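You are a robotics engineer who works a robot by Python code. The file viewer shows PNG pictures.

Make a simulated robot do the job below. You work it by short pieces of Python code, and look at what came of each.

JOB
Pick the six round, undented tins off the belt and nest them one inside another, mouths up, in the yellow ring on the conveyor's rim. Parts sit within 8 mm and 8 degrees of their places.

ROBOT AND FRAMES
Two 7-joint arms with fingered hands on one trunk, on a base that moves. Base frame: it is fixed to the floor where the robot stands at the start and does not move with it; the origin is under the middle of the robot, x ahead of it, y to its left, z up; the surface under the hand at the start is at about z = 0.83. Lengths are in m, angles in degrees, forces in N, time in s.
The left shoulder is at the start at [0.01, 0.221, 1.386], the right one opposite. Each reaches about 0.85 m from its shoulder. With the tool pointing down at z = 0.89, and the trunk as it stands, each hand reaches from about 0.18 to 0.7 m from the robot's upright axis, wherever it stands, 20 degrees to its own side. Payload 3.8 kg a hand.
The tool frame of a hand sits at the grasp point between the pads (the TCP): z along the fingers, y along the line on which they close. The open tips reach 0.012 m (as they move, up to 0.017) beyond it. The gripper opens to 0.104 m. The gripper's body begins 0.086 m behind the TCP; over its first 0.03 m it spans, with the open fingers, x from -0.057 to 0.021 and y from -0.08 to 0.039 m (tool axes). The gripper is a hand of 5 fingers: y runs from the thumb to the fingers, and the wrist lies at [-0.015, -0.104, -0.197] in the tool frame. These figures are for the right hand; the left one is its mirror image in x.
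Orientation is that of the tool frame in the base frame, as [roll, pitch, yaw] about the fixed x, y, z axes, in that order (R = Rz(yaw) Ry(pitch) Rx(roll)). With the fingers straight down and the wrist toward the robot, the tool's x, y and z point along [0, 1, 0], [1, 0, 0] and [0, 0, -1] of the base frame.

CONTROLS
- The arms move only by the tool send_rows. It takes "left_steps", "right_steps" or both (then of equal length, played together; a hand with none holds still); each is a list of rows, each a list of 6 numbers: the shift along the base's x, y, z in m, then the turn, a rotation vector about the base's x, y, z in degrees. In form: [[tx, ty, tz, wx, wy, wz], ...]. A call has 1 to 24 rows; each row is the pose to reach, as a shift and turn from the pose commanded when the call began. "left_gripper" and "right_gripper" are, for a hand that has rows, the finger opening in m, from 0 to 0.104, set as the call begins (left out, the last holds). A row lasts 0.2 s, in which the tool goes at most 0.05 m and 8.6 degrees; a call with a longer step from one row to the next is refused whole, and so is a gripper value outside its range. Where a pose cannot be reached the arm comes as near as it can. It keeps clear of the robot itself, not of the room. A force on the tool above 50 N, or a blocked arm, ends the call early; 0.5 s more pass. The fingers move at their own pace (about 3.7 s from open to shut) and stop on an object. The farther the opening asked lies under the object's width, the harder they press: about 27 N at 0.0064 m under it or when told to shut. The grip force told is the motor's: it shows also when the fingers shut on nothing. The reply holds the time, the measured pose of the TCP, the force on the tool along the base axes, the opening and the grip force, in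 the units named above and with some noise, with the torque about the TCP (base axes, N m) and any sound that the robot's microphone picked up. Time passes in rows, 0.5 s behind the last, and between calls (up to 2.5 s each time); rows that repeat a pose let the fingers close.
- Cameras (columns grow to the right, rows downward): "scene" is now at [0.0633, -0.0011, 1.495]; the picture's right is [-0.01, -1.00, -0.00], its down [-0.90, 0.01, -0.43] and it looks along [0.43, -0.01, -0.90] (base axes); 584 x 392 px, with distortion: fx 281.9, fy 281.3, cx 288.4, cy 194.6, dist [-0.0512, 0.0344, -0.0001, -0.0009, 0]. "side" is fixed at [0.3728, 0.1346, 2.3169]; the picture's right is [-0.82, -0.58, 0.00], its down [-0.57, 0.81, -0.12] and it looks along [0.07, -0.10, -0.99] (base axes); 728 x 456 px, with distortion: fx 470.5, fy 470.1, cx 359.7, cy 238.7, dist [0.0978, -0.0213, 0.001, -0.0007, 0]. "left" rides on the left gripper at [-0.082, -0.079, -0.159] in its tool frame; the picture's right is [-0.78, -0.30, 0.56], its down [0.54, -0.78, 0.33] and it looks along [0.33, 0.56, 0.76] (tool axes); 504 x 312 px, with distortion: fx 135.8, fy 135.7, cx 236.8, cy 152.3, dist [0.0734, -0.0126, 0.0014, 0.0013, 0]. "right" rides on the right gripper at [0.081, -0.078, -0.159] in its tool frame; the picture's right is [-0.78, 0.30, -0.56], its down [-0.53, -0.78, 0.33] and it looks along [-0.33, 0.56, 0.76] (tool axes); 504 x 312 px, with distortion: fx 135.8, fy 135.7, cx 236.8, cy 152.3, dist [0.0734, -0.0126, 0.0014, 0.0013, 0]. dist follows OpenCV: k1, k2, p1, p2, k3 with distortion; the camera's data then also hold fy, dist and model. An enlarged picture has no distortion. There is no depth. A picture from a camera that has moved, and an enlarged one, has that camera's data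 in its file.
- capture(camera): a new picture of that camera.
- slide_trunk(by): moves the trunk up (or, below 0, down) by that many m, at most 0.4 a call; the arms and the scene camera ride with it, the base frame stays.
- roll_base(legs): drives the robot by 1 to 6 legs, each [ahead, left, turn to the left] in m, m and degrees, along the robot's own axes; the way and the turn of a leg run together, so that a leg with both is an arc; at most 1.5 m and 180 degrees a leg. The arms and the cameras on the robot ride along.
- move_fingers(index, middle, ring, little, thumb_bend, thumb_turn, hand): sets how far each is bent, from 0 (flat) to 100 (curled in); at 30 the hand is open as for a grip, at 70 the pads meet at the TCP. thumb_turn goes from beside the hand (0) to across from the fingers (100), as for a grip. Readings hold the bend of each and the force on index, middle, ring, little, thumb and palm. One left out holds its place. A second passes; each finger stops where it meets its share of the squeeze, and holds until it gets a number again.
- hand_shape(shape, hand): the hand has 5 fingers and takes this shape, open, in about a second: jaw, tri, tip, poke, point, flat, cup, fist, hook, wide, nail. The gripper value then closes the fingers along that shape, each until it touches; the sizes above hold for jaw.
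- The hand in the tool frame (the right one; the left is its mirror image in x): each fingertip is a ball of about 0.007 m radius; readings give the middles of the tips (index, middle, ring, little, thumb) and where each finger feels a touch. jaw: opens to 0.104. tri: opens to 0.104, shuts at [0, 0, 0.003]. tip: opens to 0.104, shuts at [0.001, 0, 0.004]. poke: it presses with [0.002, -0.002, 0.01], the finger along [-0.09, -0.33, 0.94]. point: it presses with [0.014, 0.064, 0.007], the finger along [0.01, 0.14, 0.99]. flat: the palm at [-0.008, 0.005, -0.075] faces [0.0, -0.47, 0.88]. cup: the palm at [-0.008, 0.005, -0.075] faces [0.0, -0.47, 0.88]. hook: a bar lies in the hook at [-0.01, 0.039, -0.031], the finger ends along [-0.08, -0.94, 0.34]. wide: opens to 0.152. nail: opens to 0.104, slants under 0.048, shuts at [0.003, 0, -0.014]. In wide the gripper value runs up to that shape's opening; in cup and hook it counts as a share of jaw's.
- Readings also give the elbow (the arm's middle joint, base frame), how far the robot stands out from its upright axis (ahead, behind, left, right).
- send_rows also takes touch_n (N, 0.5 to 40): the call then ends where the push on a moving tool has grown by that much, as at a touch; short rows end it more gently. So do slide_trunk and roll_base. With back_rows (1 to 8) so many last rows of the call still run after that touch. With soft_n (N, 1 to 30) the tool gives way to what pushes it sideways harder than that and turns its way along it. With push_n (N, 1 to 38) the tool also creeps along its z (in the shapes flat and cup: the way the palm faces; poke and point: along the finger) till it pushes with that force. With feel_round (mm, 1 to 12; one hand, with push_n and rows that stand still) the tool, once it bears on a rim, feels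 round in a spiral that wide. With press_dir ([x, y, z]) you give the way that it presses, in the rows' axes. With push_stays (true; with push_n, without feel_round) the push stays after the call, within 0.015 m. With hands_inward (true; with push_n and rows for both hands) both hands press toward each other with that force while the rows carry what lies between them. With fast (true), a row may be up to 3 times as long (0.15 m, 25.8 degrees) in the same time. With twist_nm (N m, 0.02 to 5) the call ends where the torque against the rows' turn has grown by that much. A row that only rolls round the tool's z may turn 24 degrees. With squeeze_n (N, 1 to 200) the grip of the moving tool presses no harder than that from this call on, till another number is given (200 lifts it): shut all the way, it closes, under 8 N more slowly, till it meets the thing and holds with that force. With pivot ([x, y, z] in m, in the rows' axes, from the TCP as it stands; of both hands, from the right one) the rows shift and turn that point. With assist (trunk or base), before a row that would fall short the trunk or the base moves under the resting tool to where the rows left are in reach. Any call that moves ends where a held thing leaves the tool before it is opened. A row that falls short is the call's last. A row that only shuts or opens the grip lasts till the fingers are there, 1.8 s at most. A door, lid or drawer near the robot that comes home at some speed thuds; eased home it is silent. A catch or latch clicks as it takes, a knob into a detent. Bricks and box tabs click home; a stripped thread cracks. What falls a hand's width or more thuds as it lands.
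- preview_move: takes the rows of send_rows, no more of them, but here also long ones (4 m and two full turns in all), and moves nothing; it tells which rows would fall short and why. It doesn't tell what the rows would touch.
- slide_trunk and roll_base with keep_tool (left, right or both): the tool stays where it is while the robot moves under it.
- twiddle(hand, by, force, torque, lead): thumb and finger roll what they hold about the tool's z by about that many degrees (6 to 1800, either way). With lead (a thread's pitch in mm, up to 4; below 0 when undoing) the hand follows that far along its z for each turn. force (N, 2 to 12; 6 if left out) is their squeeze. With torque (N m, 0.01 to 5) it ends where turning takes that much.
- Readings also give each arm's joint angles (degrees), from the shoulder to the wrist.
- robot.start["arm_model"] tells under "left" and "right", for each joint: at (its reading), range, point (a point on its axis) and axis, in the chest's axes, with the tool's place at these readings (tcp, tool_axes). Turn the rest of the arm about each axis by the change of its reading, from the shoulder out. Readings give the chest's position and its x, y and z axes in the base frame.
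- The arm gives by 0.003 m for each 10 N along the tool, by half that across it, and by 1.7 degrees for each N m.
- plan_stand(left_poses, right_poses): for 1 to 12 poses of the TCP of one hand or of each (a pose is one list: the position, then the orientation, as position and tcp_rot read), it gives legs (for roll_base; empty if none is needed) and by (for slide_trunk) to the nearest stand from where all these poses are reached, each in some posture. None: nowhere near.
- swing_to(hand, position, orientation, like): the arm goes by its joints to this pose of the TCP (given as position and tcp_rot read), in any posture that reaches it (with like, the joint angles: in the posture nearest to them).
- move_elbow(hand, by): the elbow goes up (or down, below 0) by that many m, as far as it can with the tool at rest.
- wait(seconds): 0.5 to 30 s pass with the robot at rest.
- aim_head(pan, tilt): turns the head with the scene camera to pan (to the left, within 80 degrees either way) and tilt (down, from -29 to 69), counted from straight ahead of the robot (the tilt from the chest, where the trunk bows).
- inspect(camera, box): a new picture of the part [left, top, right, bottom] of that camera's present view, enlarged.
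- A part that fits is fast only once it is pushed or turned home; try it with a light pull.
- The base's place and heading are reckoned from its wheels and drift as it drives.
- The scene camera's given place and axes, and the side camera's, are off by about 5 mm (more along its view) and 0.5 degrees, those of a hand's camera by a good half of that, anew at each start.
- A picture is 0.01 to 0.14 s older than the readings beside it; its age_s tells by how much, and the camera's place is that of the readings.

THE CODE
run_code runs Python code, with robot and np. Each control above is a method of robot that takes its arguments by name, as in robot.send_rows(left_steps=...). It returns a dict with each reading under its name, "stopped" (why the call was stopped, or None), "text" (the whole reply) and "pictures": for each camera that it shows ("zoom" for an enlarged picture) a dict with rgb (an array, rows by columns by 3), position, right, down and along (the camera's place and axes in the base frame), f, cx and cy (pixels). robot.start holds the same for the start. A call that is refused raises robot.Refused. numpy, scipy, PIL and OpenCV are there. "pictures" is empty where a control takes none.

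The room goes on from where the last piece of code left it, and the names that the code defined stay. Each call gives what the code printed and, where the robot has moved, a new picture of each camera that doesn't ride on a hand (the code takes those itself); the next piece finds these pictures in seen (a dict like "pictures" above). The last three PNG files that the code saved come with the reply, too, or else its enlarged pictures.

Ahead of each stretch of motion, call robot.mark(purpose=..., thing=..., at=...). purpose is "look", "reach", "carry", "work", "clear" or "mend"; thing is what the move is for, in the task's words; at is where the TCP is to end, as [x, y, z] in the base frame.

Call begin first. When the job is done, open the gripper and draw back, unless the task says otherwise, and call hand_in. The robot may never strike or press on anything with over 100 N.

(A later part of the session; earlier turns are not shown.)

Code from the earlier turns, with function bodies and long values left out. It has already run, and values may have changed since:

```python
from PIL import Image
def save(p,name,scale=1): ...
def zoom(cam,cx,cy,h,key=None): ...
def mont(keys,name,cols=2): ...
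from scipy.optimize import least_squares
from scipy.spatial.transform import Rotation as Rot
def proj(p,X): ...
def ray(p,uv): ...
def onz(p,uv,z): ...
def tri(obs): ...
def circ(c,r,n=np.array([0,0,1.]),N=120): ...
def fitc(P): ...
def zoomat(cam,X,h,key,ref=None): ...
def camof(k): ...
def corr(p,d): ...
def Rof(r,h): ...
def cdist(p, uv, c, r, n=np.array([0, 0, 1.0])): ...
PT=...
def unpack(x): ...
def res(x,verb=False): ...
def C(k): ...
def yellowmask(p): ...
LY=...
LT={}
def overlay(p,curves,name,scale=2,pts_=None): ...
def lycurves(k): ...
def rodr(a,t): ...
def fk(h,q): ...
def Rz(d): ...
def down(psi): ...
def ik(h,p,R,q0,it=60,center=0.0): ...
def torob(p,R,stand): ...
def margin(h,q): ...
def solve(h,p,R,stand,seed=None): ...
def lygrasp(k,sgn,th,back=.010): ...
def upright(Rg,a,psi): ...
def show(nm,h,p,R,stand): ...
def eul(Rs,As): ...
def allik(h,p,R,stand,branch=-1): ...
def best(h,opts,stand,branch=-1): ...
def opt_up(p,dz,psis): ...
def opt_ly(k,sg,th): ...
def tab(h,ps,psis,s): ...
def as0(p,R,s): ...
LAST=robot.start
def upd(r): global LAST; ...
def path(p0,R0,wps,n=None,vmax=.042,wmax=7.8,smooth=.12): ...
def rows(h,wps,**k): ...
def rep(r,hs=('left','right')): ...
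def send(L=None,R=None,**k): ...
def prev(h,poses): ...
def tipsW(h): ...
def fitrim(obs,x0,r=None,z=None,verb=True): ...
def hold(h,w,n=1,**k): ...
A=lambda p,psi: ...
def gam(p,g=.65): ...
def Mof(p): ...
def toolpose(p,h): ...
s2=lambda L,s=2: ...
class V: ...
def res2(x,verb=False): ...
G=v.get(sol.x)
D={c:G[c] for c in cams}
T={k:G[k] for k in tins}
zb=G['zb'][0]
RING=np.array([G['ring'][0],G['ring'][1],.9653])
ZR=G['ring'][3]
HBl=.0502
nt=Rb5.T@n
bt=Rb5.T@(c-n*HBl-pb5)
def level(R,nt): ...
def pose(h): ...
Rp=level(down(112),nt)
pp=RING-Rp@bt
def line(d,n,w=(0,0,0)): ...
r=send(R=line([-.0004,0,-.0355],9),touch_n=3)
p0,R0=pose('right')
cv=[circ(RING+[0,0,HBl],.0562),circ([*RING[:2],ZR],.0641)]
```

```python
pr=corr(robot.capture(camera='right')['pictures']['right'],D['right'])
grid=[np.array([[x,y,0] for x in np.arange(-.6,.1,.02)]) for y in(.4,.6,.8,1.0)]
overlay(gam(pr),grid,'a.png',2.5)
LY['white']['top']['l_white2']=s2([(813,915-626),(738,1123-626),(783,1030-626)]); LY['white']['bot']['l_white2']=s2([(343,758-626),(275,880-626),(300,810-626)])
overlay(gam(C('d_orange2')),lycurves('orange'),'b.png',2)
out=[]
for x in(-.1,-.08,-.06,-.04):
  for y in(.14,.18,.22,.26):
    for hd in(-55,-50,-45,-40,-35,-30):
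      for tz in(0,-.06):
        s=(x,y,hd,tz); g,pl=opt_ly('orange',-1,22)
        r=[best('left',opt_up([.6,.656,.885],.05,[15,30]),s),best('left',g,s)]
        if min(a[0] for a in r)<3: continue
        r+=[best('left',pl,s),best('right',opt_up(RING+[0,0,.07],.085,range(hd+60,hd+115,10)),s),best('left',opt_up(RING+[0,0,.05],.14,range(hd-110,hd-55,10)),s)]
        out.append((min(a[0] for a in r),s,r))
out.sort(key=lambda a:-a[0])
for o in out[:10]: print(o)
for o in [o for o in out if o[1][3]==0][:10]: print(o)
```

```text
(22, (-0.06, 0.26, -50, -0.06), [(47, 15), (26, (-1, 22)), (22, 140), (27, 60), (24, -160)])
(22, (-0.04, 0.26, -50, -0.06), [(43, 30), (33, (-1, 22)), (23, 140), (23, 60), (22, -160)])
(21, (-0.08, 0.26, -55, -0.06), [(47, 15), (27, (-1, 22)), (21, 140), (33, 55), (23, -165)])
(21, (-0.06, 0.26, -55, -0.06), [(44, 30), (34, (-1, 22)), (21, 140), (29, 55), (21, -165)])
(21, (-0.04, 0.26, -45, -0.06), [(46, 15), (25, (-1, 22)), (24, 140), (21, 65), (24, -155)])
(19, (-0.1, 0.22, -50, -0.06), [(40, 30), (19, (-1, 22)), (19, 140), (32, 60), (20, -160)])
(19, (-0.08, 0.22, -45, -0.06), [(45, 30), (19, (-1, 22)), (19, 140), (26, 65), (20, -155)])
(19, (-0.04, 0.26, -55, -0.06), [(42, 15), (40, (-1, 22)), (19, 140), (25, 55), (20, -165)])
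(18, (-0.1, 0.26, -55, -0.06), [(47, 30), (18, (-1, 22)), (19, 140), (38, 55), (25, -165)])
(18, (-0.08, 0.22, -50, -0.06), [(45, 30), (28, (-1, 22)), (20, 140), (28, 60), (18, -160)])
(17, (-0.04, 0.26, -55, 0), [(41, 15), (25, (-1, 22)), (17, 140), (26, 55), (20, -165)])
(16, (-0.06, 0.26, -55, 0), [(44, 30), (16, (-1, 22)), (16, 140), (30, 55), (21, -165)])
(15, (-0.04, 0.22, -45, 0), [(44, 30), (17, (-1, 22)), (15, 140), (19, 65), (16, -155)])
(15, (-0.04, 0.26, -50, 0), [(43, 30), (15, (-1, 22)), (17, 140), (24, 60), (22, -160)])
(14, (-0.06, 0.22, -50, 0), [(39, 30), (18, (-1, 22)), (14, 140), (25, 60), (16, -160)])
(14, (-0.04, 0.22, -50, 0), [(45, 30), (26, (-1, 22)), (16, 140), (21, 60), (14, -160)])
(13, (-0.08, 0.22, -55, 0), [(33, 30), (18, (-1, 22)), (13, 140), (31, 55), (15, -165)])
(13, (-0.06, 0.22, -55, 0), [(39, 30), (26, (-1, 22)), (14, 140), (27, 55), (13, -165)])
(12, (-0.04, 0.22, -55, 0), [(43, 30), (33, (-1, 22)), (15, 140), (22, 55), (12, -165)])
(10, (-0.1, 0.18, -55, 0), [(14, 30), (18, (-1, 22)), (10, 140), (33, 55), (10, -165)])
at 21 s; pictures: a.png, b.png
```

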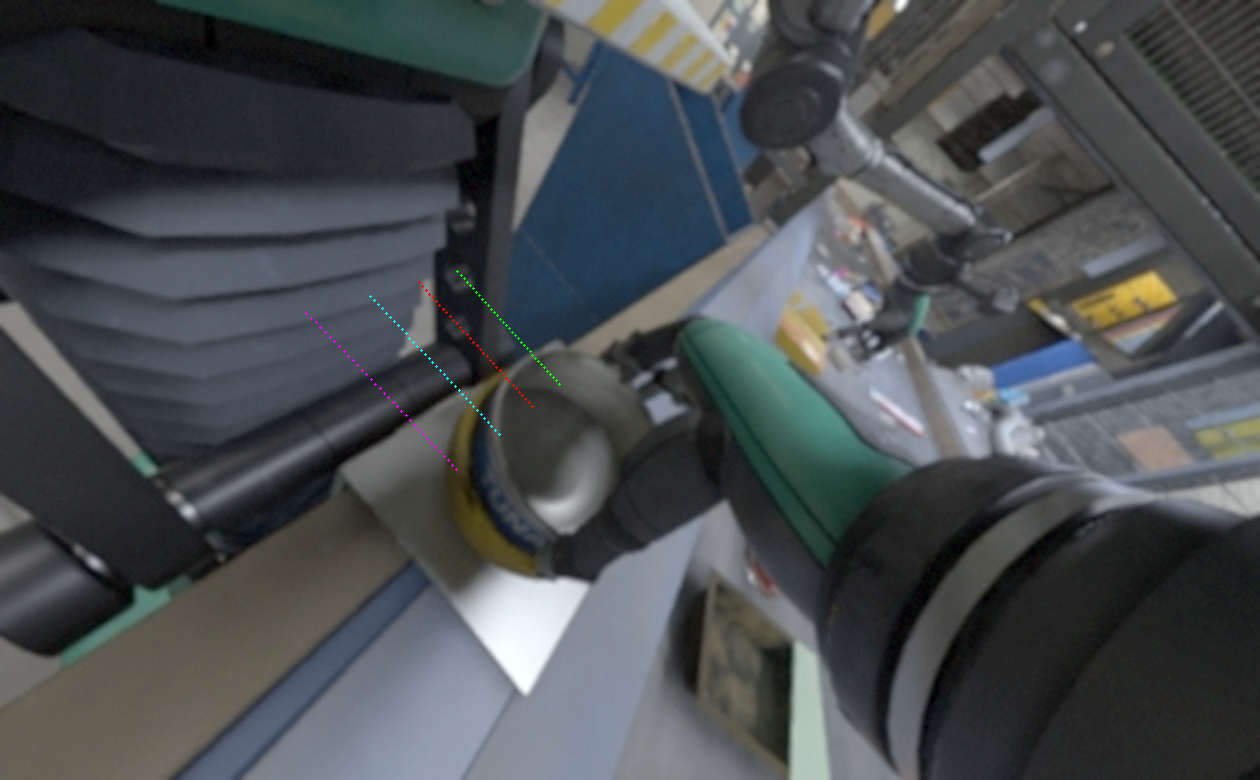

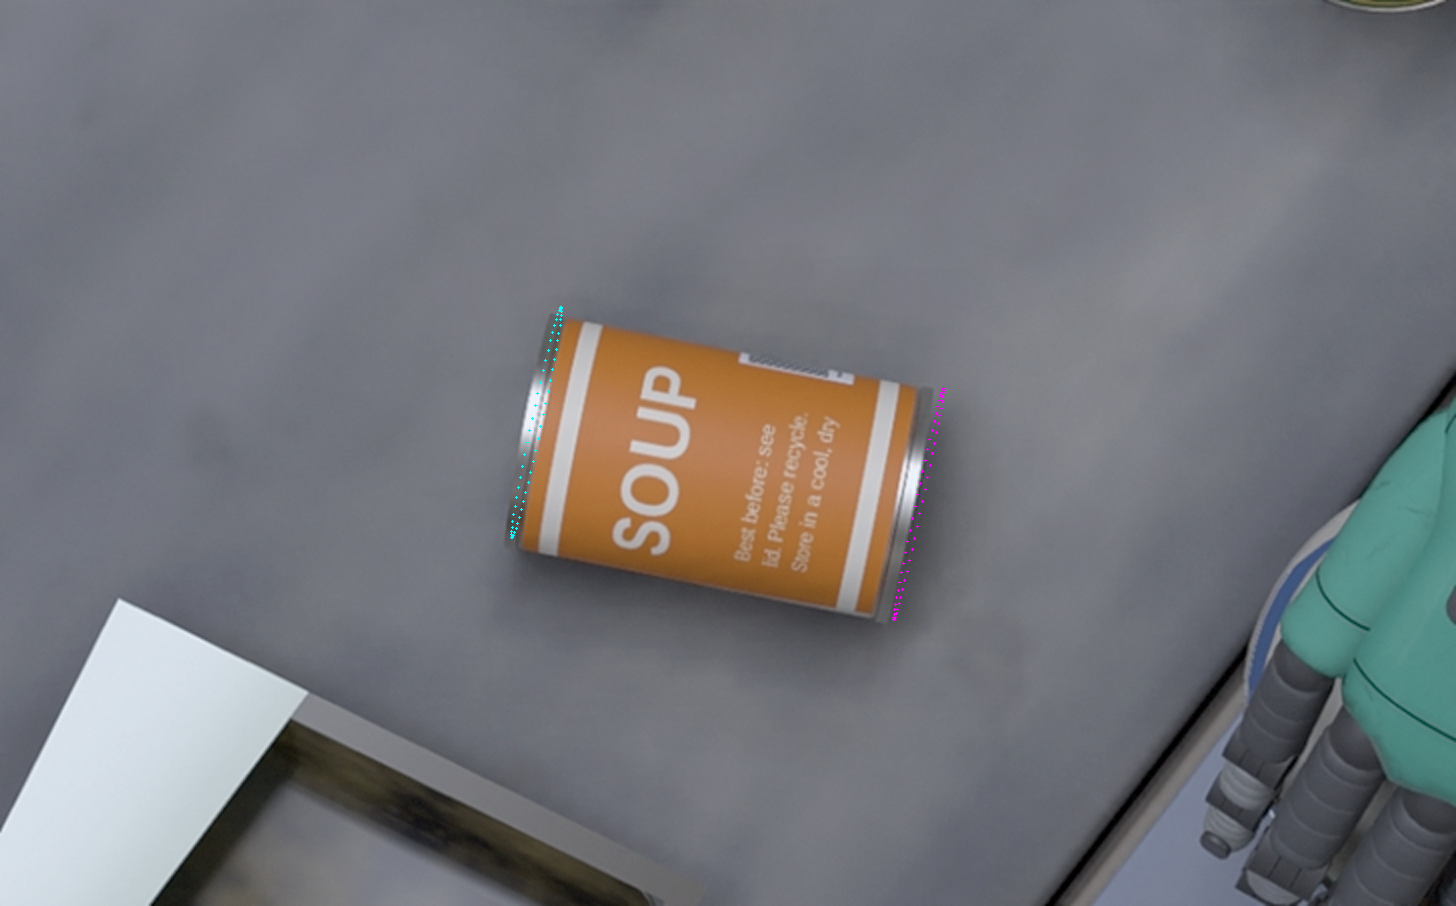

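```python
pd=C('d_ring2')
rays=[(pd,s2(u),s) for u,s in[((1185,415),1),((870,870),1),((1310,500),-1),((1040,880),-1)]]+[(pr,s2(u,2.5),s) for u,s in[((205,530),1),((340,465),1),((165,468),-1),((440,345),-1)]]
def kr(x):
    o=[]
    for p,u,s in rays:
        d=ray(p,u)[0][[0,2]]; d/=np.linalg.norm(d); nn=np.array([-d[1],d[0]]); o.append(nn@(np.asarray(p['position'])[[0,2]]-x[:2])-s*x[2])
    return o
k=least_squares(kr,[0,.8,.03]); print('knee',k.x,k.fun,onz(pd,s2((1270,255)),k.x[1]))
for z in(.8,.85,.9,.93): print(z,np.round(onz(pd,s2([(1435,0),(1090,468)]),z),3).tolist(),np.round(onz(pr,s2([(0,710),(335,490)],2.5),z),3).tolist())
LY['orange']['top']['d_orange2']=s2([(553,313),(525,425),(507,538)]); LY['orange']['bot']['d_orange2']=s2([(936,392),(915,505),(888,622)])
def fitly(k,Cf=None):
    def rr(x):
        a=np.array([np.cos(x[2]),np.sin(x[2]),0]); c=np.array([x[0],x[1],zb+x[3]]); o=[]
        for e,s in(('bot',-.5),('top',.5)):
            for kk,uv in LY[k][e].items(): o+=list(cdist(C(kk),uv,c+a*s*x[4],x[3],a))
        return np.array(o)
    s=least_squares(rr,LT[k]+[.002,.003,0,0,0],loss='soft_l1',x_scale=[.001,.001,.02,.001,.001]); LT[k]=s.x; print(k,np.round(s.x,4),np.degrees(s.x[2]),np.round(s.fun,1))
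fitly('orange');fitly('white')
p0,R0=pose('right')
robot.mark(purpose='clear',thing='blue tin',at=(p0+[0,0,.05]).tolist())
r=hold('right',.128,1)
```

```text
knee [0.05042601 0.91718944 0.01845004] [ 0.00029026  0.00216721 -0.00224455  0.00112039 -0.00464068  0.00218874
  0.00019841  0.00093128] [[ 0.07468148 -0.12552407  0.91718944]]
0.8 [[0.051, -0.239, 0.8], [0.058, -0.064, 0.8]] [[0.059, -0.165, 0.8], [0.061, -0.016, 0.8]]
0.85 [[0.062, -0.227, 0.85], [0.069, -0.058, 0.85]] [[0.068, -0.154, 0.85], [0.07, -0.026, 0.85]]
0.9 [[0.073, -0.215, 0.9], [0.079, -0.051, 0.9]] [[0.078, -0.143, 0.9], [0.079, -0.035, 0.9]]
0.93 [[0.079, -0.207, 0.93], [0.085, -0.047, 0.93]] [[0.083, -0.136, 0.93], [0.084, -0.041, 0.93]]
orange [ 0.4631 -0.0366  0.4054  0.031   0.1022] 23.225308036864263 [ 0.8  0.3 -0.6  0.4 -0.7  2.1  0.  -0.8  7.  -0.   1.5  0.1  0.2 -0.2
 -0.6 -1.  -0.7 -0.2  1.8 -0.3  0.3  4.6 -0.5  0.3 -0.7  0.1]
white [ 0.4449  0.6017 -1.7837  0.0259  0.1135] -102.20005283386946 [-2.2 -2.4 -1.   1.6  3.1  6.3 -2.3  0.1  2.1  0.1  1.4  0.6 -0.9  3.5
  0.5 -0.9  1.6  2.2 -0.7 -0.8  5.8  4.3  0.2 -1.3  0.9  0.5  2.6  1.
  1.4]
t 22.4 stopped None base [-0.0025, -0.0002, 0.0] chest [-0.0297, 0.0006, 1.3854] ["right joints allow a turn about the tool's z of: [50.0, -170.0]"]
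right {'position': [0.1587, 0.0411, 1.0124], 'tcp_rot': [170.8, -2.5, -157.6], 'wrist_force': [0.5, 0.1, 0.8], 'grip_width': 0.1282, 'gripper_force': 0.0, 'finger forces': [0.0, 0.0, 0.0, 0.0, 0.0, 0.0], 'bend': [23.0, 24.0, 22.0, 16.0, 0.0, 100.0], 'fingertips': [[0.0054, 0.0708, -0.005], [-0.0112, 0.0718, -0.0026], [-0.0278, 0.0716, -0.0062], [-0.0438, 0.0671, -0.0263], [0.0008, -0.0714, -0.0052]], 'joint angles': [0.7, 25.9, -45.2, 127.5, 58.8, -82.7, -53.1], 'elbow': [0.036, -0.3318, 1.1134]}
at 22 s; pictures: scene, side
```

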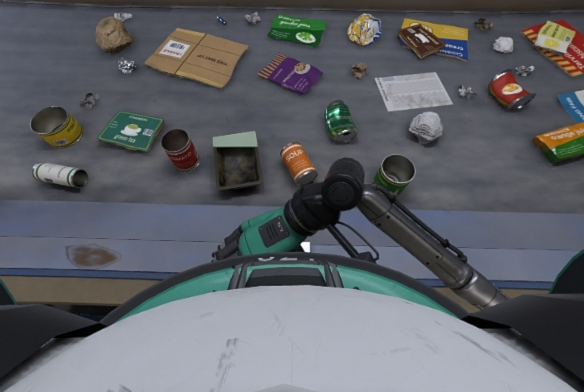

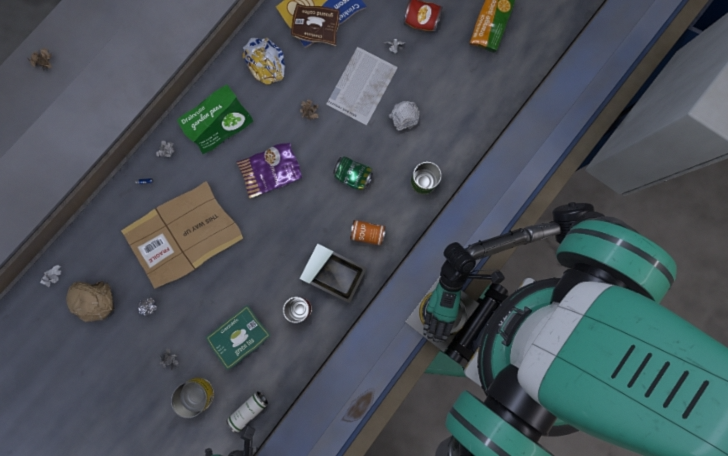

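```python
Rg=down(50); t=T['green']; pg=np.array([t[0],t[1],t[3]-.0025])+Rg[:,0]*.0025
p0,R0=pose('right'); wps=[(p0+[0,0,.05],R0),([.25,-.04,1.08],down(98)),(pg+[-.01,.01,.11],down(55)),(pg+[0,0,.035],Rg)]
print(prev('right',wps+[(pg,Rg)]))
robot.mark(purpose='reach',thing='green tin',at=pg.tolist())
rw=rows('right',wps,vmax=.035,smooth=.08); print(len(rw),np.round(rw[:5],3))
r=send(R=rw,right_gripper=.112) if False else None
rw1=rw[:3]
print(np.round(rw[-5:]+np.r_[p0,0,0,0],3))
r=send(R=rw,right_gripper=.122)
```

```text
every row is in reach
right fingertips at the last pose, as now bent (base frame): [[0.456, -0.219, 0.916], [0.469, -0.23, 0.914], [0.482, -0.241, 0.918], [0.49, -0.254, 0.937], [0.368, -0.332, 0.915]]
18 [[ 0.000e+00  0.000e+00  8.000e-03  0.000e+00  0.000e+00  0.000e+00]
 [ 0.000e+00 -0.000e+00  2.800e-02 -3.500e-02 -2.000e-02 -6.000e-02]
 [ 1.100e-02 -1.000e-02  5.000e-02 -9.830e-01 -5.640e-01 -1.681e+00]
 [ 3.600e-02 -3.000e-02  5.700e-02 -3.135e+00 -1.798e+00 -5.363e+00]
 [ 6.100e-02 -5.200e-02  6.100e-02 -5.402e+00 -3.098e+00 -9.242e+00]]
[[  0.393  -0.254   1.025  -9.756  -1.664 -54.394]
 [  0.404  -0.27    1.004  -9.858  -1.353 -58.112]
 [  0.409  -0.275   0.973  -9.917  -1.165 -60.345]
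 [  0.412  -0.278   0.953  -9.95   -1.055 -61.633]
 [  0.413  -0.279   0.947  -9.961  -1.018 -62.063]]
t 26.5 stopped None base [-0.0025, -0.0002, 0.0] chest [-0.0305, 0.0005, 1.3864] ["right joints allow a turn about the tool's z of: [100.0, -150.0]"]
right {'position': [0.4151, -0.2762, 0.9458], 'tcp_rot': [179.7, 0.0, 140.0], 'wrist_force': [-0.3, 0.6, -0.2], 'grip_width': 0.121, 'gripper_force': 0.1, 'finger forces': [0.0, 0.0, 0.0, 0.0, 0.0, 0.1], 'bend': [25.0, 25.0, 24.0, 22.0, 0.0, 98.0], 'fingertips': [[0.0059, 0.0666, -0.0019], [-0.0105, 0.0689, -0.0014], [-0.0284, 0.0689, -0.0048], [-0.0415, 0.0622, -0.0228], [0.0, -0.0687, -0.0037]], 'joint angles': [-2.2, 35.3, -2.2, 98.5, 62.1, -66.9, -48.1], 'elbow': [0.0259, -0.3898, 1.1476]}
at 26 s; pictures: scene, side
```

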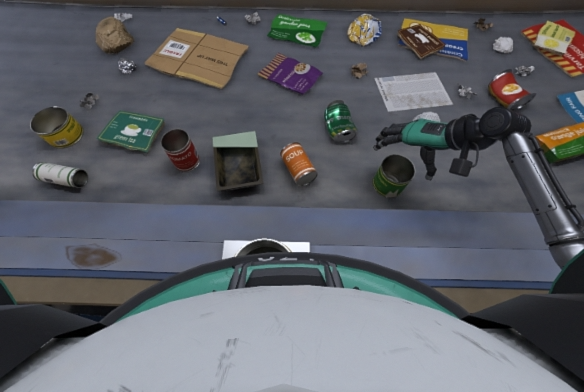

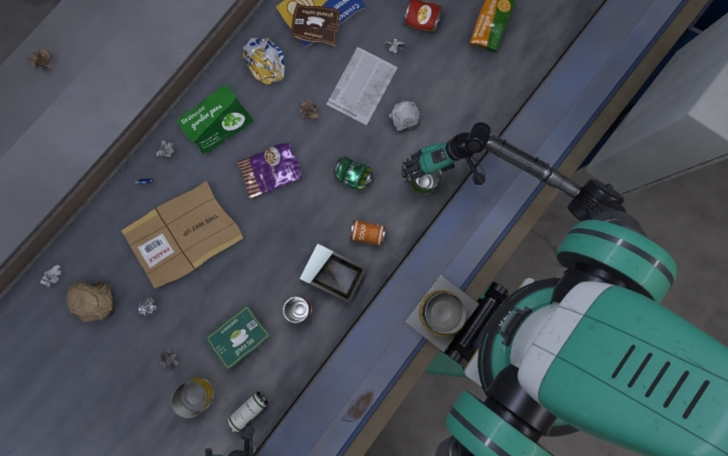

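```python
def stack(ims,name,cols=1):
    h=max(i.shape[0] for i in ims); w=max(i.shape[1] for i in ims); M=np.zeros((h*((len(ims)+cols-1)//cols),w*cols,3),np.uint8)
    for n,i in enumerate(ims): M[(n//cols)*h:(n//cols)*h+i.shape[0],(n%cols)*w:(n%cols)*w+i.shape[1]]=i
    Image.fromarray(M).save(name)
print(pose('right')[0])
zoomat('right',[t[0],t[1],.9],50,'r_g1'); zoomat('side',RING+[0,0,.04],38,'d_r1')
overlay(gam(C('r_g1')),[circ([t[0],t[1],t[3]],t[2]),circ([t[0],t[1],zb],t[2])],'a.png',2)
overlay(gam(C('d_r1')),[circ(RING+[0,0,HBl],.0562),circ([*RING[:2],ZR],.0641)],'b.png',2)
```

```text
[ 0.41452198 -0.27593457  0.94604231]
at 26 s; pictures: a.png, b.png
```

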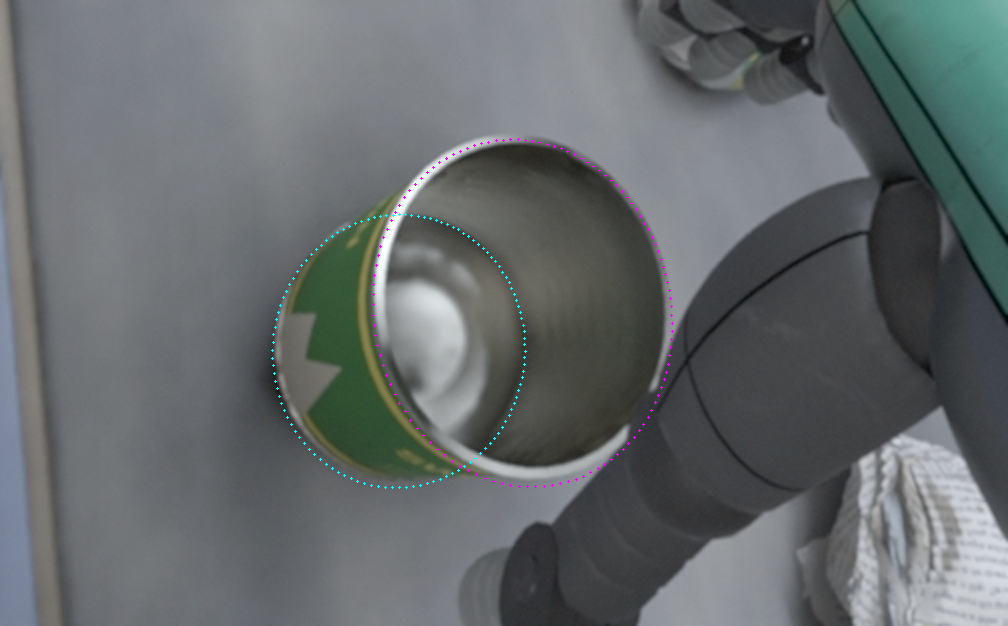

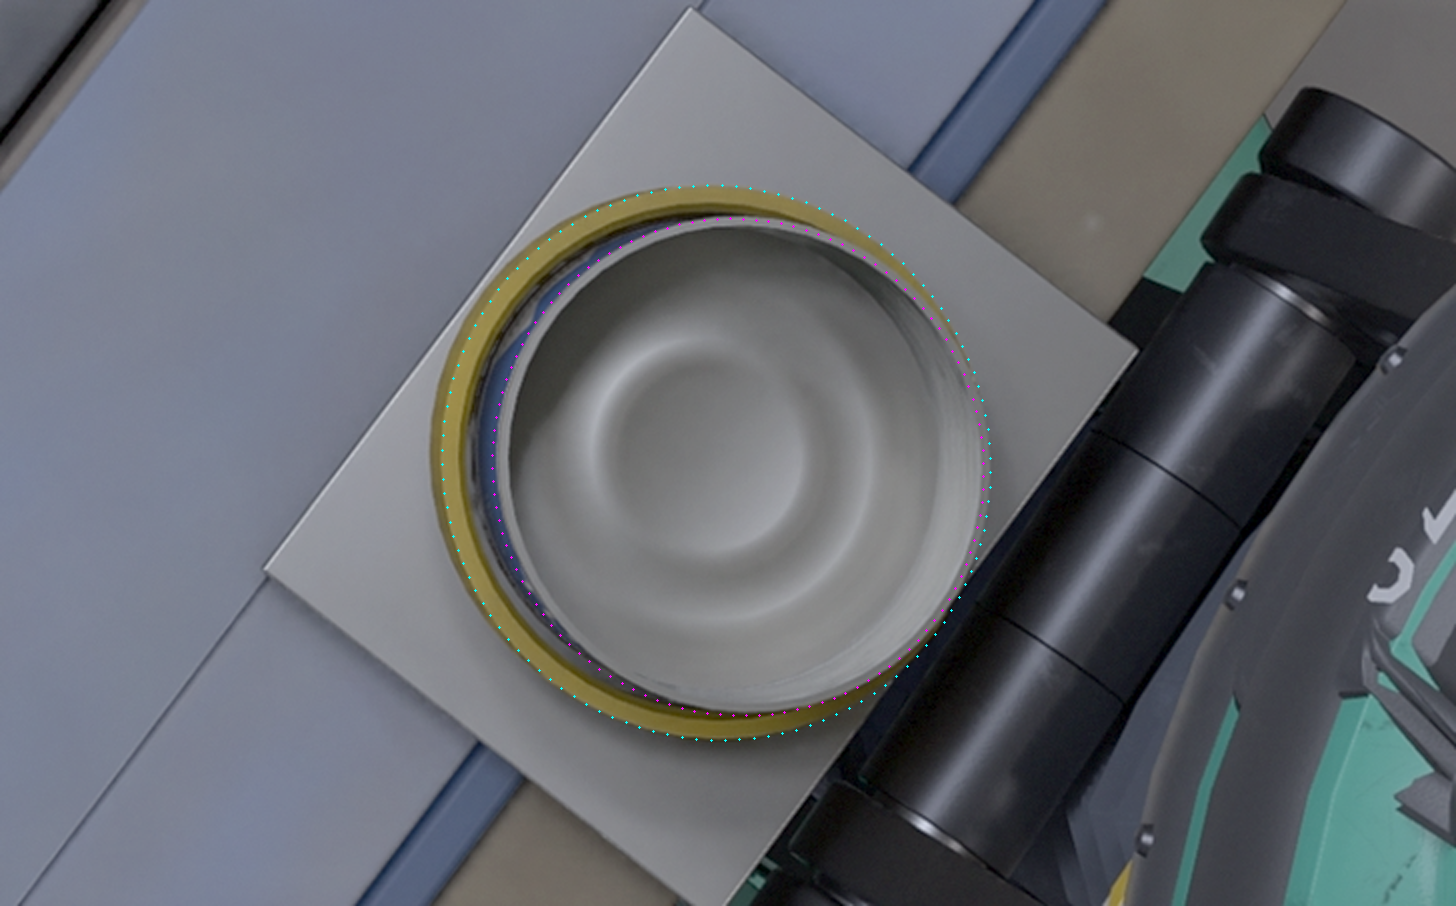

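```python
CMD={'right':(pg+[0,0,.035],Rg),'left':pose('left')}
def rows(h,wps,**k): return path(*CMD[h],wps,**k)
def send(L=None,R=None,**k):
    if L is not None: k['left_steps']=np.asarray(L).tolist()
    if R is not None: k['right_steps']=np.asarray(R).tolist()
    r=upd(robot.send_rows(**k)); hs=[h for h,a in(('left',L),('right',R)) if a is not None]; rep(r,hs)
    for h,a in(('left',L),('right',R)):
        if a is None: continue
        if r['stopped']: CMD[h]=pose(h)
        else: a=np.asarray(a,float)[-1]; CMD[h]=(CMD[h][0]+a[:3],Rot.from_rotvec(a[3:],degrees=True).as_matrix()@CMD[h][1])
        print(h,'cmd',np.round(CMD[h][0],4),'touch',r.get(h+'_touch'),'mean',r.get(h+'_mean force'))
    return r
r=send(R=rows('right',[(pg,Rg)],vmax=.011),right_gripper=.1)
r=send(R=np.zeros((3,6)),right_gripper=.070,squeeze_n=8)
zoomat('right',[t[0],t[1],.9],50,'r_g2'); overlay(gam(C('r_g2')),[circ([t[0],t[1],t[3]],t[2]),circ([t[0],t[1],zb],t[2]),tipsW('right')],'a.png',2)
zoomat('scene',[t[0],t[1],.9],33,'s_g2'); overlay(gam(C('s_g2')),[circ([t[0],t[1],t[3]],t[2]),circ([t[0],t[1],zb],t[2]),tipsW('right')],'b.png',2)
```

```text
t 28.2 stopped None base [-0.0025, -0.0002, 0.0] chest [-0.0305, 0.0005, 1.3864] ["right joints allow a turn about the tool's z of: [80.0, -150.0]"]
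right {'position': [0.4128, -0.2769, 0.9097], 'tcp_rot': [179.6, 0.1, 140.1], 'wrist_force': [-0.6, 0.5, 0.0], 'grip_width': 0.1029, 'gripper_force': 0.0, 'finger forces': [0.0, 0.0, 0.1, 0.1, 0.0, 0.0], 'bend': [33.0, 32.0, 32.0, 32.0, 33.0, 97.0], 'fingertips': [[0.0056, 0.0549, 0.0039], [-0.0115, 0.0568, 0.0036], [-0.0272, 0.058, 0.0003], [-0.0433, 0.0551, -0.0183], [-0.0002, -0.0586, 0.0024]], 'joint angles': [-2.2, 33.5, -4.0, 93.2, 61.8, -63.1, -52.4], 'elbow': [0.028, -0.3819, 1.1394]}
right cmd [ 0.4126 -0.2787  0.9118] touch None mean None
t 29.7 stopped None base [-0.0025, -0.0002, 0.0] chest [-0.0305, 0.0006, 1.3864] ["right joints allow a turn about the tool's z of: [80.0, -150.0]"]
right {'position': [0.4129, -0.277, 0.9098], 'tcp_rot': [179.6, 0.1, 140.1], 'wrist_force': [1.0, -0.1, 0.9], 'grip_width': 0.0901, 'gripper_force': 8.1, 'finger forces': [5.1, 0.9, 0.1, 0.0, 5.1, 0.1], 'bend': [36.0, 41.0, 42.0, 41.0, 35.0, 98.0], 'fingertips': [[0.006, 0.0466, 0.0065], [-0.0113, 0.0451, 0.0036], [-0.0269, 0.0439, -0.0005], [-0.0418, 0.0459, -0.0133], [-0.0003, -0.0502, 0.0034]], 'joint angles': [-2.2, 33.5, -3.9, 93.2, 61.9, -63.0, -52.5], 'elbow': [0.028, -0.3819, 1.1394]}
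right cmd [ 0.4126 -0.2787  0.9118] touch [[0.0058, 0.0383, -0.0048], [-0.0103, 0.0392, 0.0037], None, None, [-0.0008, -0.0441, -0.0039]] mean [-0.14, -0.15, 0.14]
at 30 s; pictures: scene, side, a.png, b.png
```

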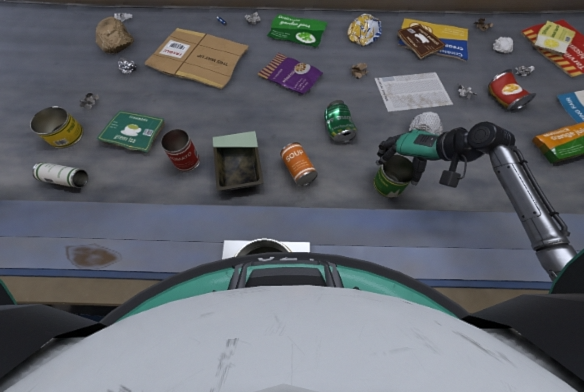

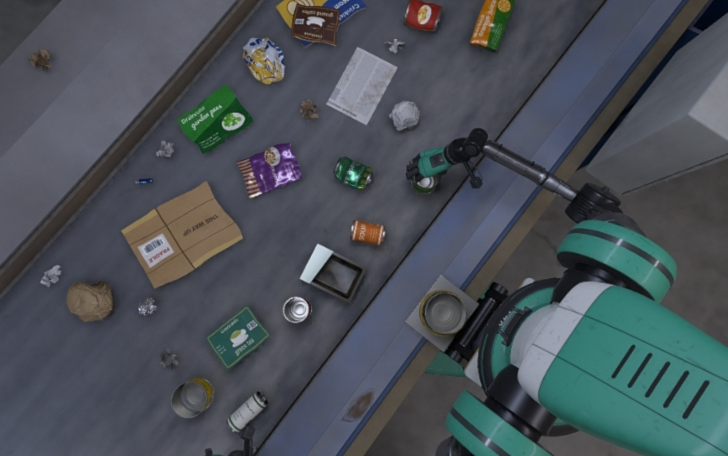

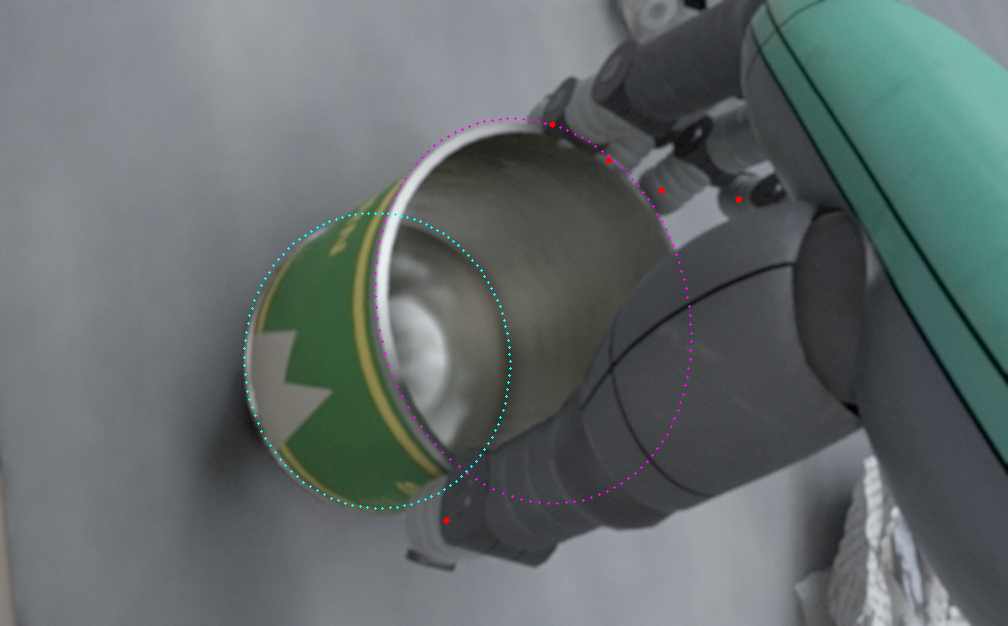

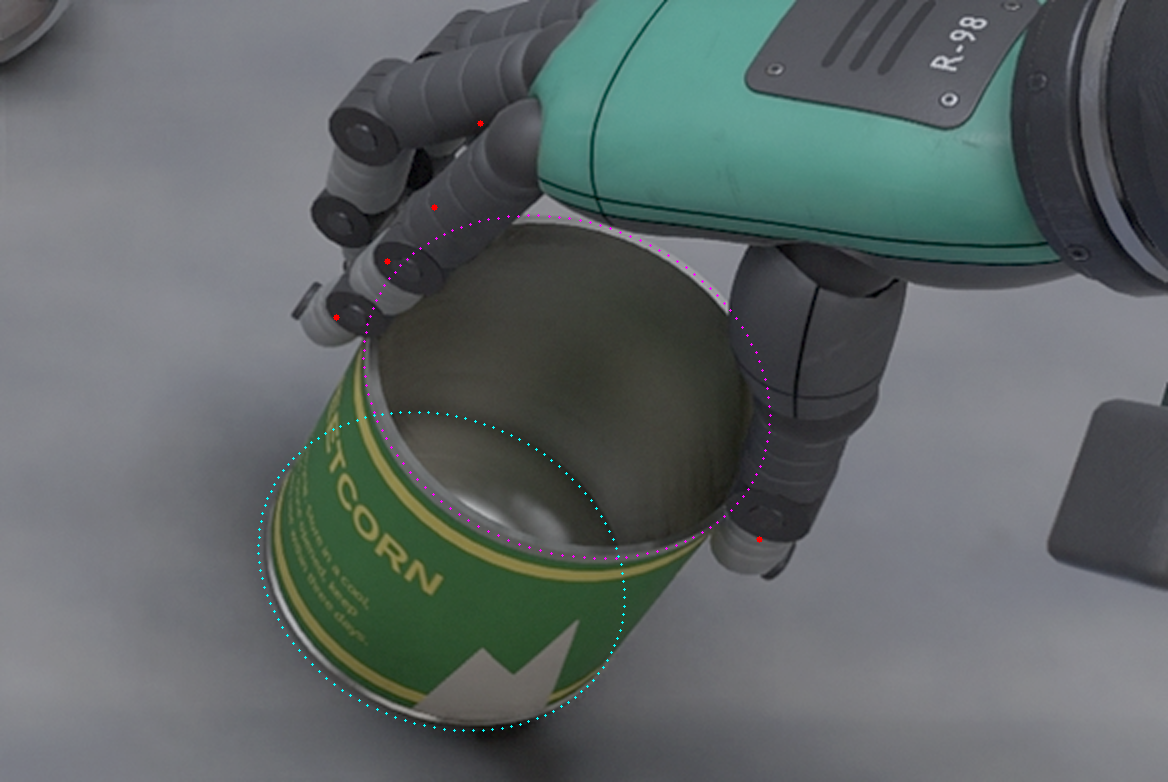

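```python
robot.mark(purpose='carry',thing='green tin',at=[.41,-.29,1.09])
r=send(R=rows('right',[(pg+[0,0,.03],Rg),([.41,-.29,1.09],down(55))],vmax=.025))
p0,R0=pose('right')
ct=np.array([-.001,-.003,-.0045]); HG=.0822
def held(h,ct,nt,r,H):
    p,R=pose(h); return [circ(p+R@ct,r,R@nt),circ(p+R@(ct-nt*H),r,R@nt),p+np.array(LAST[h+'_fingertips'])@R.T]
cv=held('right',ct,np.array([0,0,-1.]),.0422,HG)
zoomat('right',p0-[0,0,.02],50,'r_g3'); overlay(gam(C('r_g3')),cv,'a.png',2)
zoomat('scene',p0-[0,0,.03],42,'s_g3'); overlay(gam(C('s_g3')),cv,'b.png',2)
```

```text
t 32.1 stopped None base [-0.0025, -0.0002, 0.0] chest [-0.0307, 0.0004, 1.3859] ["right joints allow a turn about the tool's z of: [150.0, -160.0]"]
right {'position': [0.4109, -0.2895, 1.0897], 'tcp_rot': [-179.8, 0.1, 144.6], 'wrist_force': [0.0, 0.9, 0.1], 'grip_width': 0.0896, 'gripper_force': 7.9, 'finger forces': [4.5, 0.6, 0.0, 0.0, 5.0, 0.1], 'bend': [37.0, 41.0, 42.0, 43.0, 35.0, 98.0], 'fingertips': [[0.0064, 0.0453, 0.0061], [-0.0113, 0.0451, 0.0036], [-0.0269, 0.0439, -0.0005], [-0.0412, 0.045, -0.014], [-0.0003, -0.0502, 0.0034]], 'joint angles': [4.2, 44.4, 4.7, 110.9, 72.1, -83.7, -39.0], 'elbow': [0.0553, -0.4254, 1.181]}
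right cmd [ 0.41 -0.29  1.09] touch [[0.0068, 0.0386, -0.0036], [-0.0094, 0.0386, 0.0042], None, None, [-0.001, -0.0443, -0.003]] mean None
at 32 s; pictures: scene, side, a.png, b.png
```

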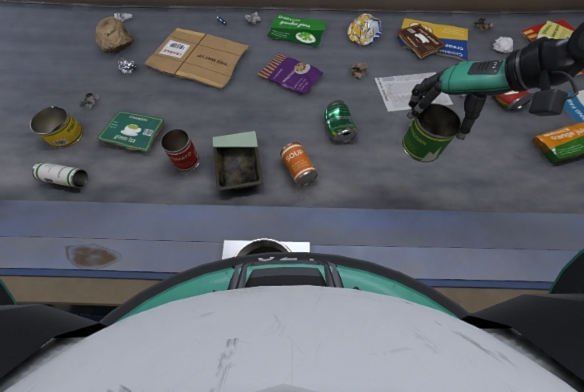

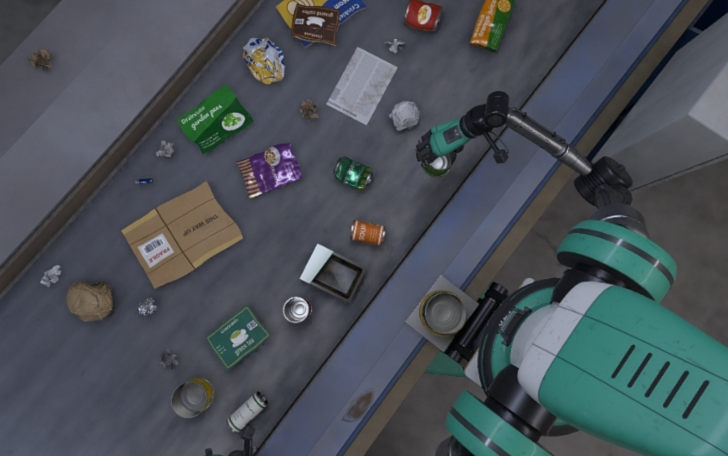

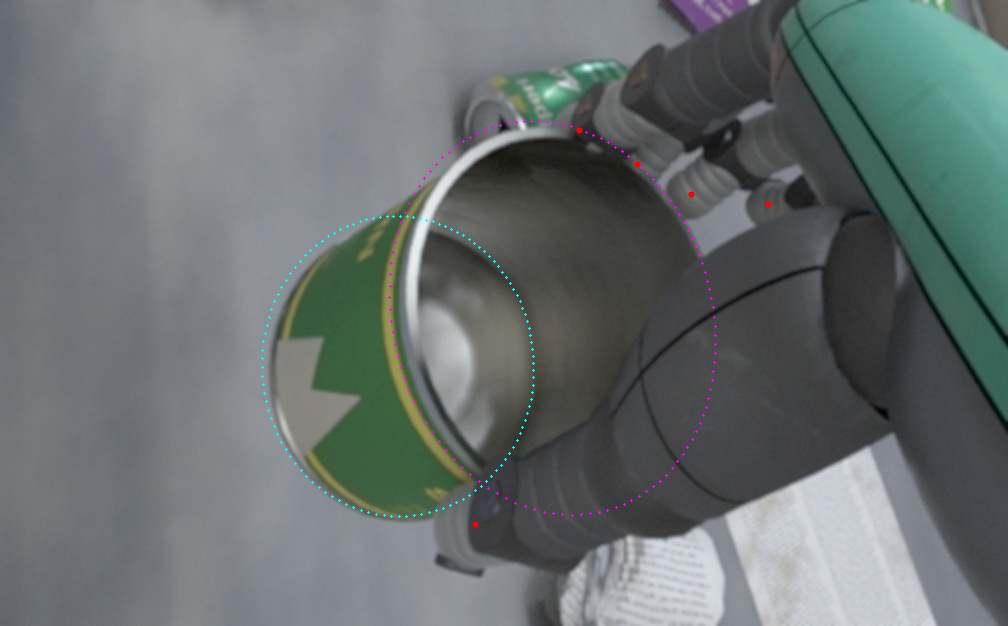

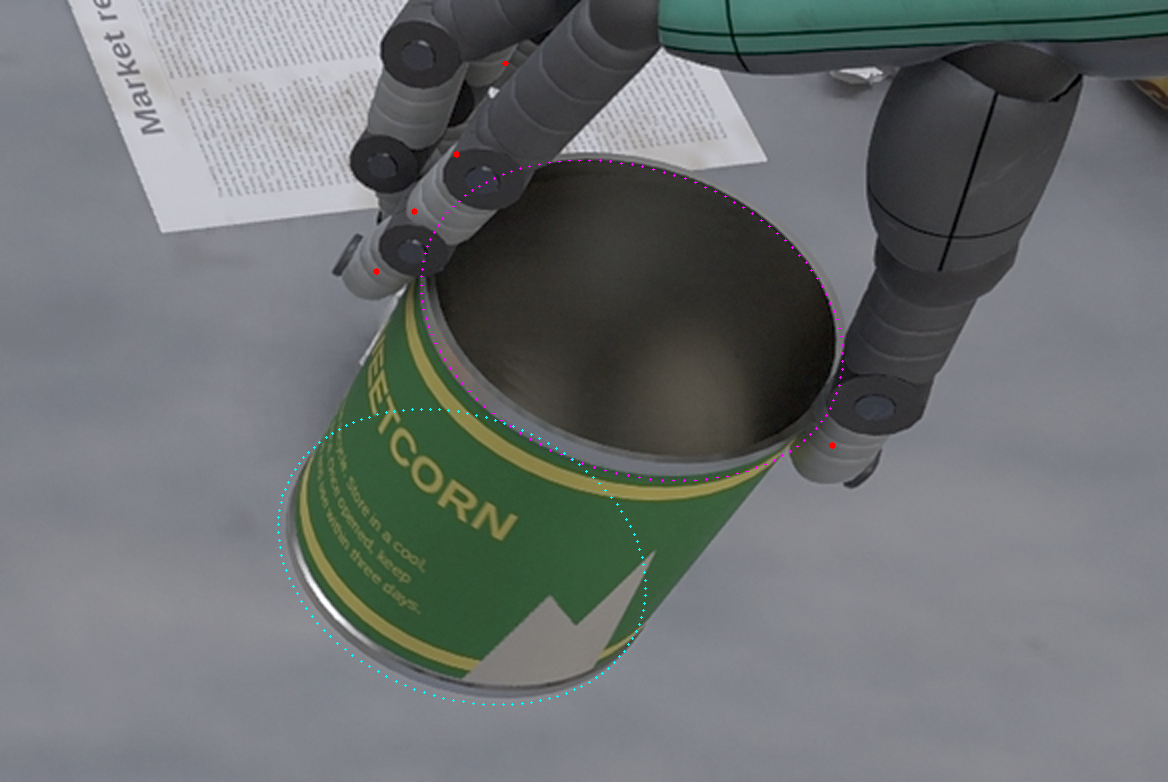

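```python
S1=(-.075,.228,-25,0)
def leg(to):
    x,y,hd=LAST['robot x, y, heading']; th=to[2]-hd; d=Rz(hd+th/2).T@np.array([to[0]-x,to[1]-y,0])/np.sinc(th/360); return [float(d[0]),float(d[1]),float(th)]
print(leg(S1))
robot.mark(purpose='reach',thing='yellow tin',at=[.6,.655,.893])
r=upd(robot.roll_base(legs=[leg(S1)])); rep(r); print(r.get('right_touch'))
```

```text
[-0.1211316023697532, 0.2087509081531053, -25.0]
t 35.0 stopped None base [-0.076, 0.2379, -24.7] chest [-0.103, 0.2472, 1.3856] []
left {'position': [0.5768, 0.6549, 1.0093], 'tcp_rot': [179.8, 0.1, 104.3], 'wrist_force': [-0.1, 1.4, 0.2], 'grip_width': 0.1038, 'gripper_force': 0.2, 'finger forces': [0.0, 0.0, 0.0, 0.0, 0.1, 0.0], 'bend': [30.0, 30.0, 30.0, 30.0, 30.0, 97.0], 'fingertips': [[-0.0063, 0.0586, 0.0032], [0.0102, 0.0583, 0.0033], [0.028, 0.0593, 0.0001], [0.0433, 0.0578, -0.0184], [0.0002, -0.0588, 0.0024]], 'joint angles': [3.0, 41.3, 27.3, 76.5, 28.5, -62.8, 10.4], 'elbow': [0.1471, 0.5964, 1.1772]}
right {'position': [0.1761, -0.2019, 1.088], 'tcp_rot': [-179.8, 0.2, 119.6], 'wrist_force': [0.4, -0.2, 0.4], 'grip_width': 0.0899, 'gripper_force': 7.7, 'finger forces': [4.6, 0.8, 0.0, 0.1, 5.3, 0.1], 'bend': [37.0, 41.0, 42.0, 43.0, 35.0, 98.0], 'fingertips': [[0.005, 0.0466, 0.0055], [-0.0113, 0.0451, 0.0036], [-0.0269, 0.0439, -0.0005], [-0.0412, 0.045, -0.014], [-0.0003, -0.0502, 0.0034]], 'joint angles': [4.2, 44.4, 4.7, 110.9, 72.1, -83.7, -39.0], 'elbow': [-0.2061, -0.1775, 1.1835]}
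[[0.005, 0.0383, -0.0037], [-0.0109, 0.039, 0.004], None, None, [-0.0009, -0.0442, -0.0029]]
at 35 s; pictures: scene, side
```

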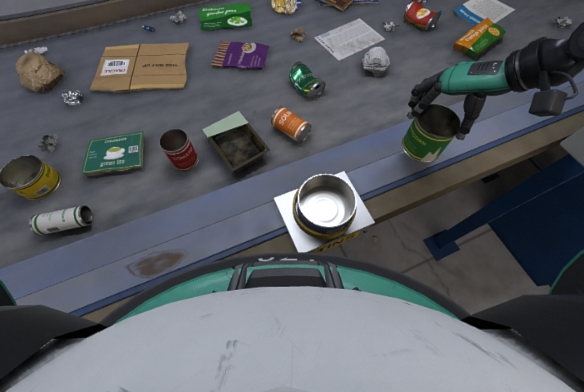

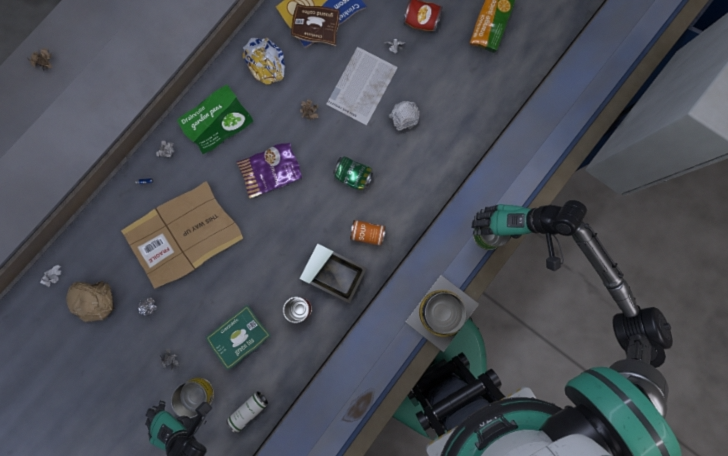

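```python
P={k:G[k] for k in PT}
zoomat('scene',RING+[0,0,.02],62,'s_p1'); zoomat('scene',(P['L1']+P['L2'])/2,33,'s_l1'); zoomat('scene',(P['A']+P['C'])/2,38,'s_a1')
t=T['yellow']; zoomat('left',[t[0],t[1],.88],36,'l_y1')
overlay(gam(C('s_p1')),[np.array([P['P1'],P['P2'],P['P3']]),circ(RING+[0,0,HBl],.0562),circ([*RING[:2],ZR],.0641)],'a.png',2)
stack([overlay(gam(C('s_l1')),[np.array([P['L1'],P['L2']])],None,1.5),overlay(gam(C('s_a1')),[np.array([P[k] for k in 'ABCD'])],None,1.5)],'b.png')
overlay(gam(C('l_y1')),[circ([t[0],t[1],t[3]],t[2]),circ([t[0],t[1],zb],t[2])],'c.png',2)
```

```text
at 35 s; pictures: a.png, b.png, c.png
```

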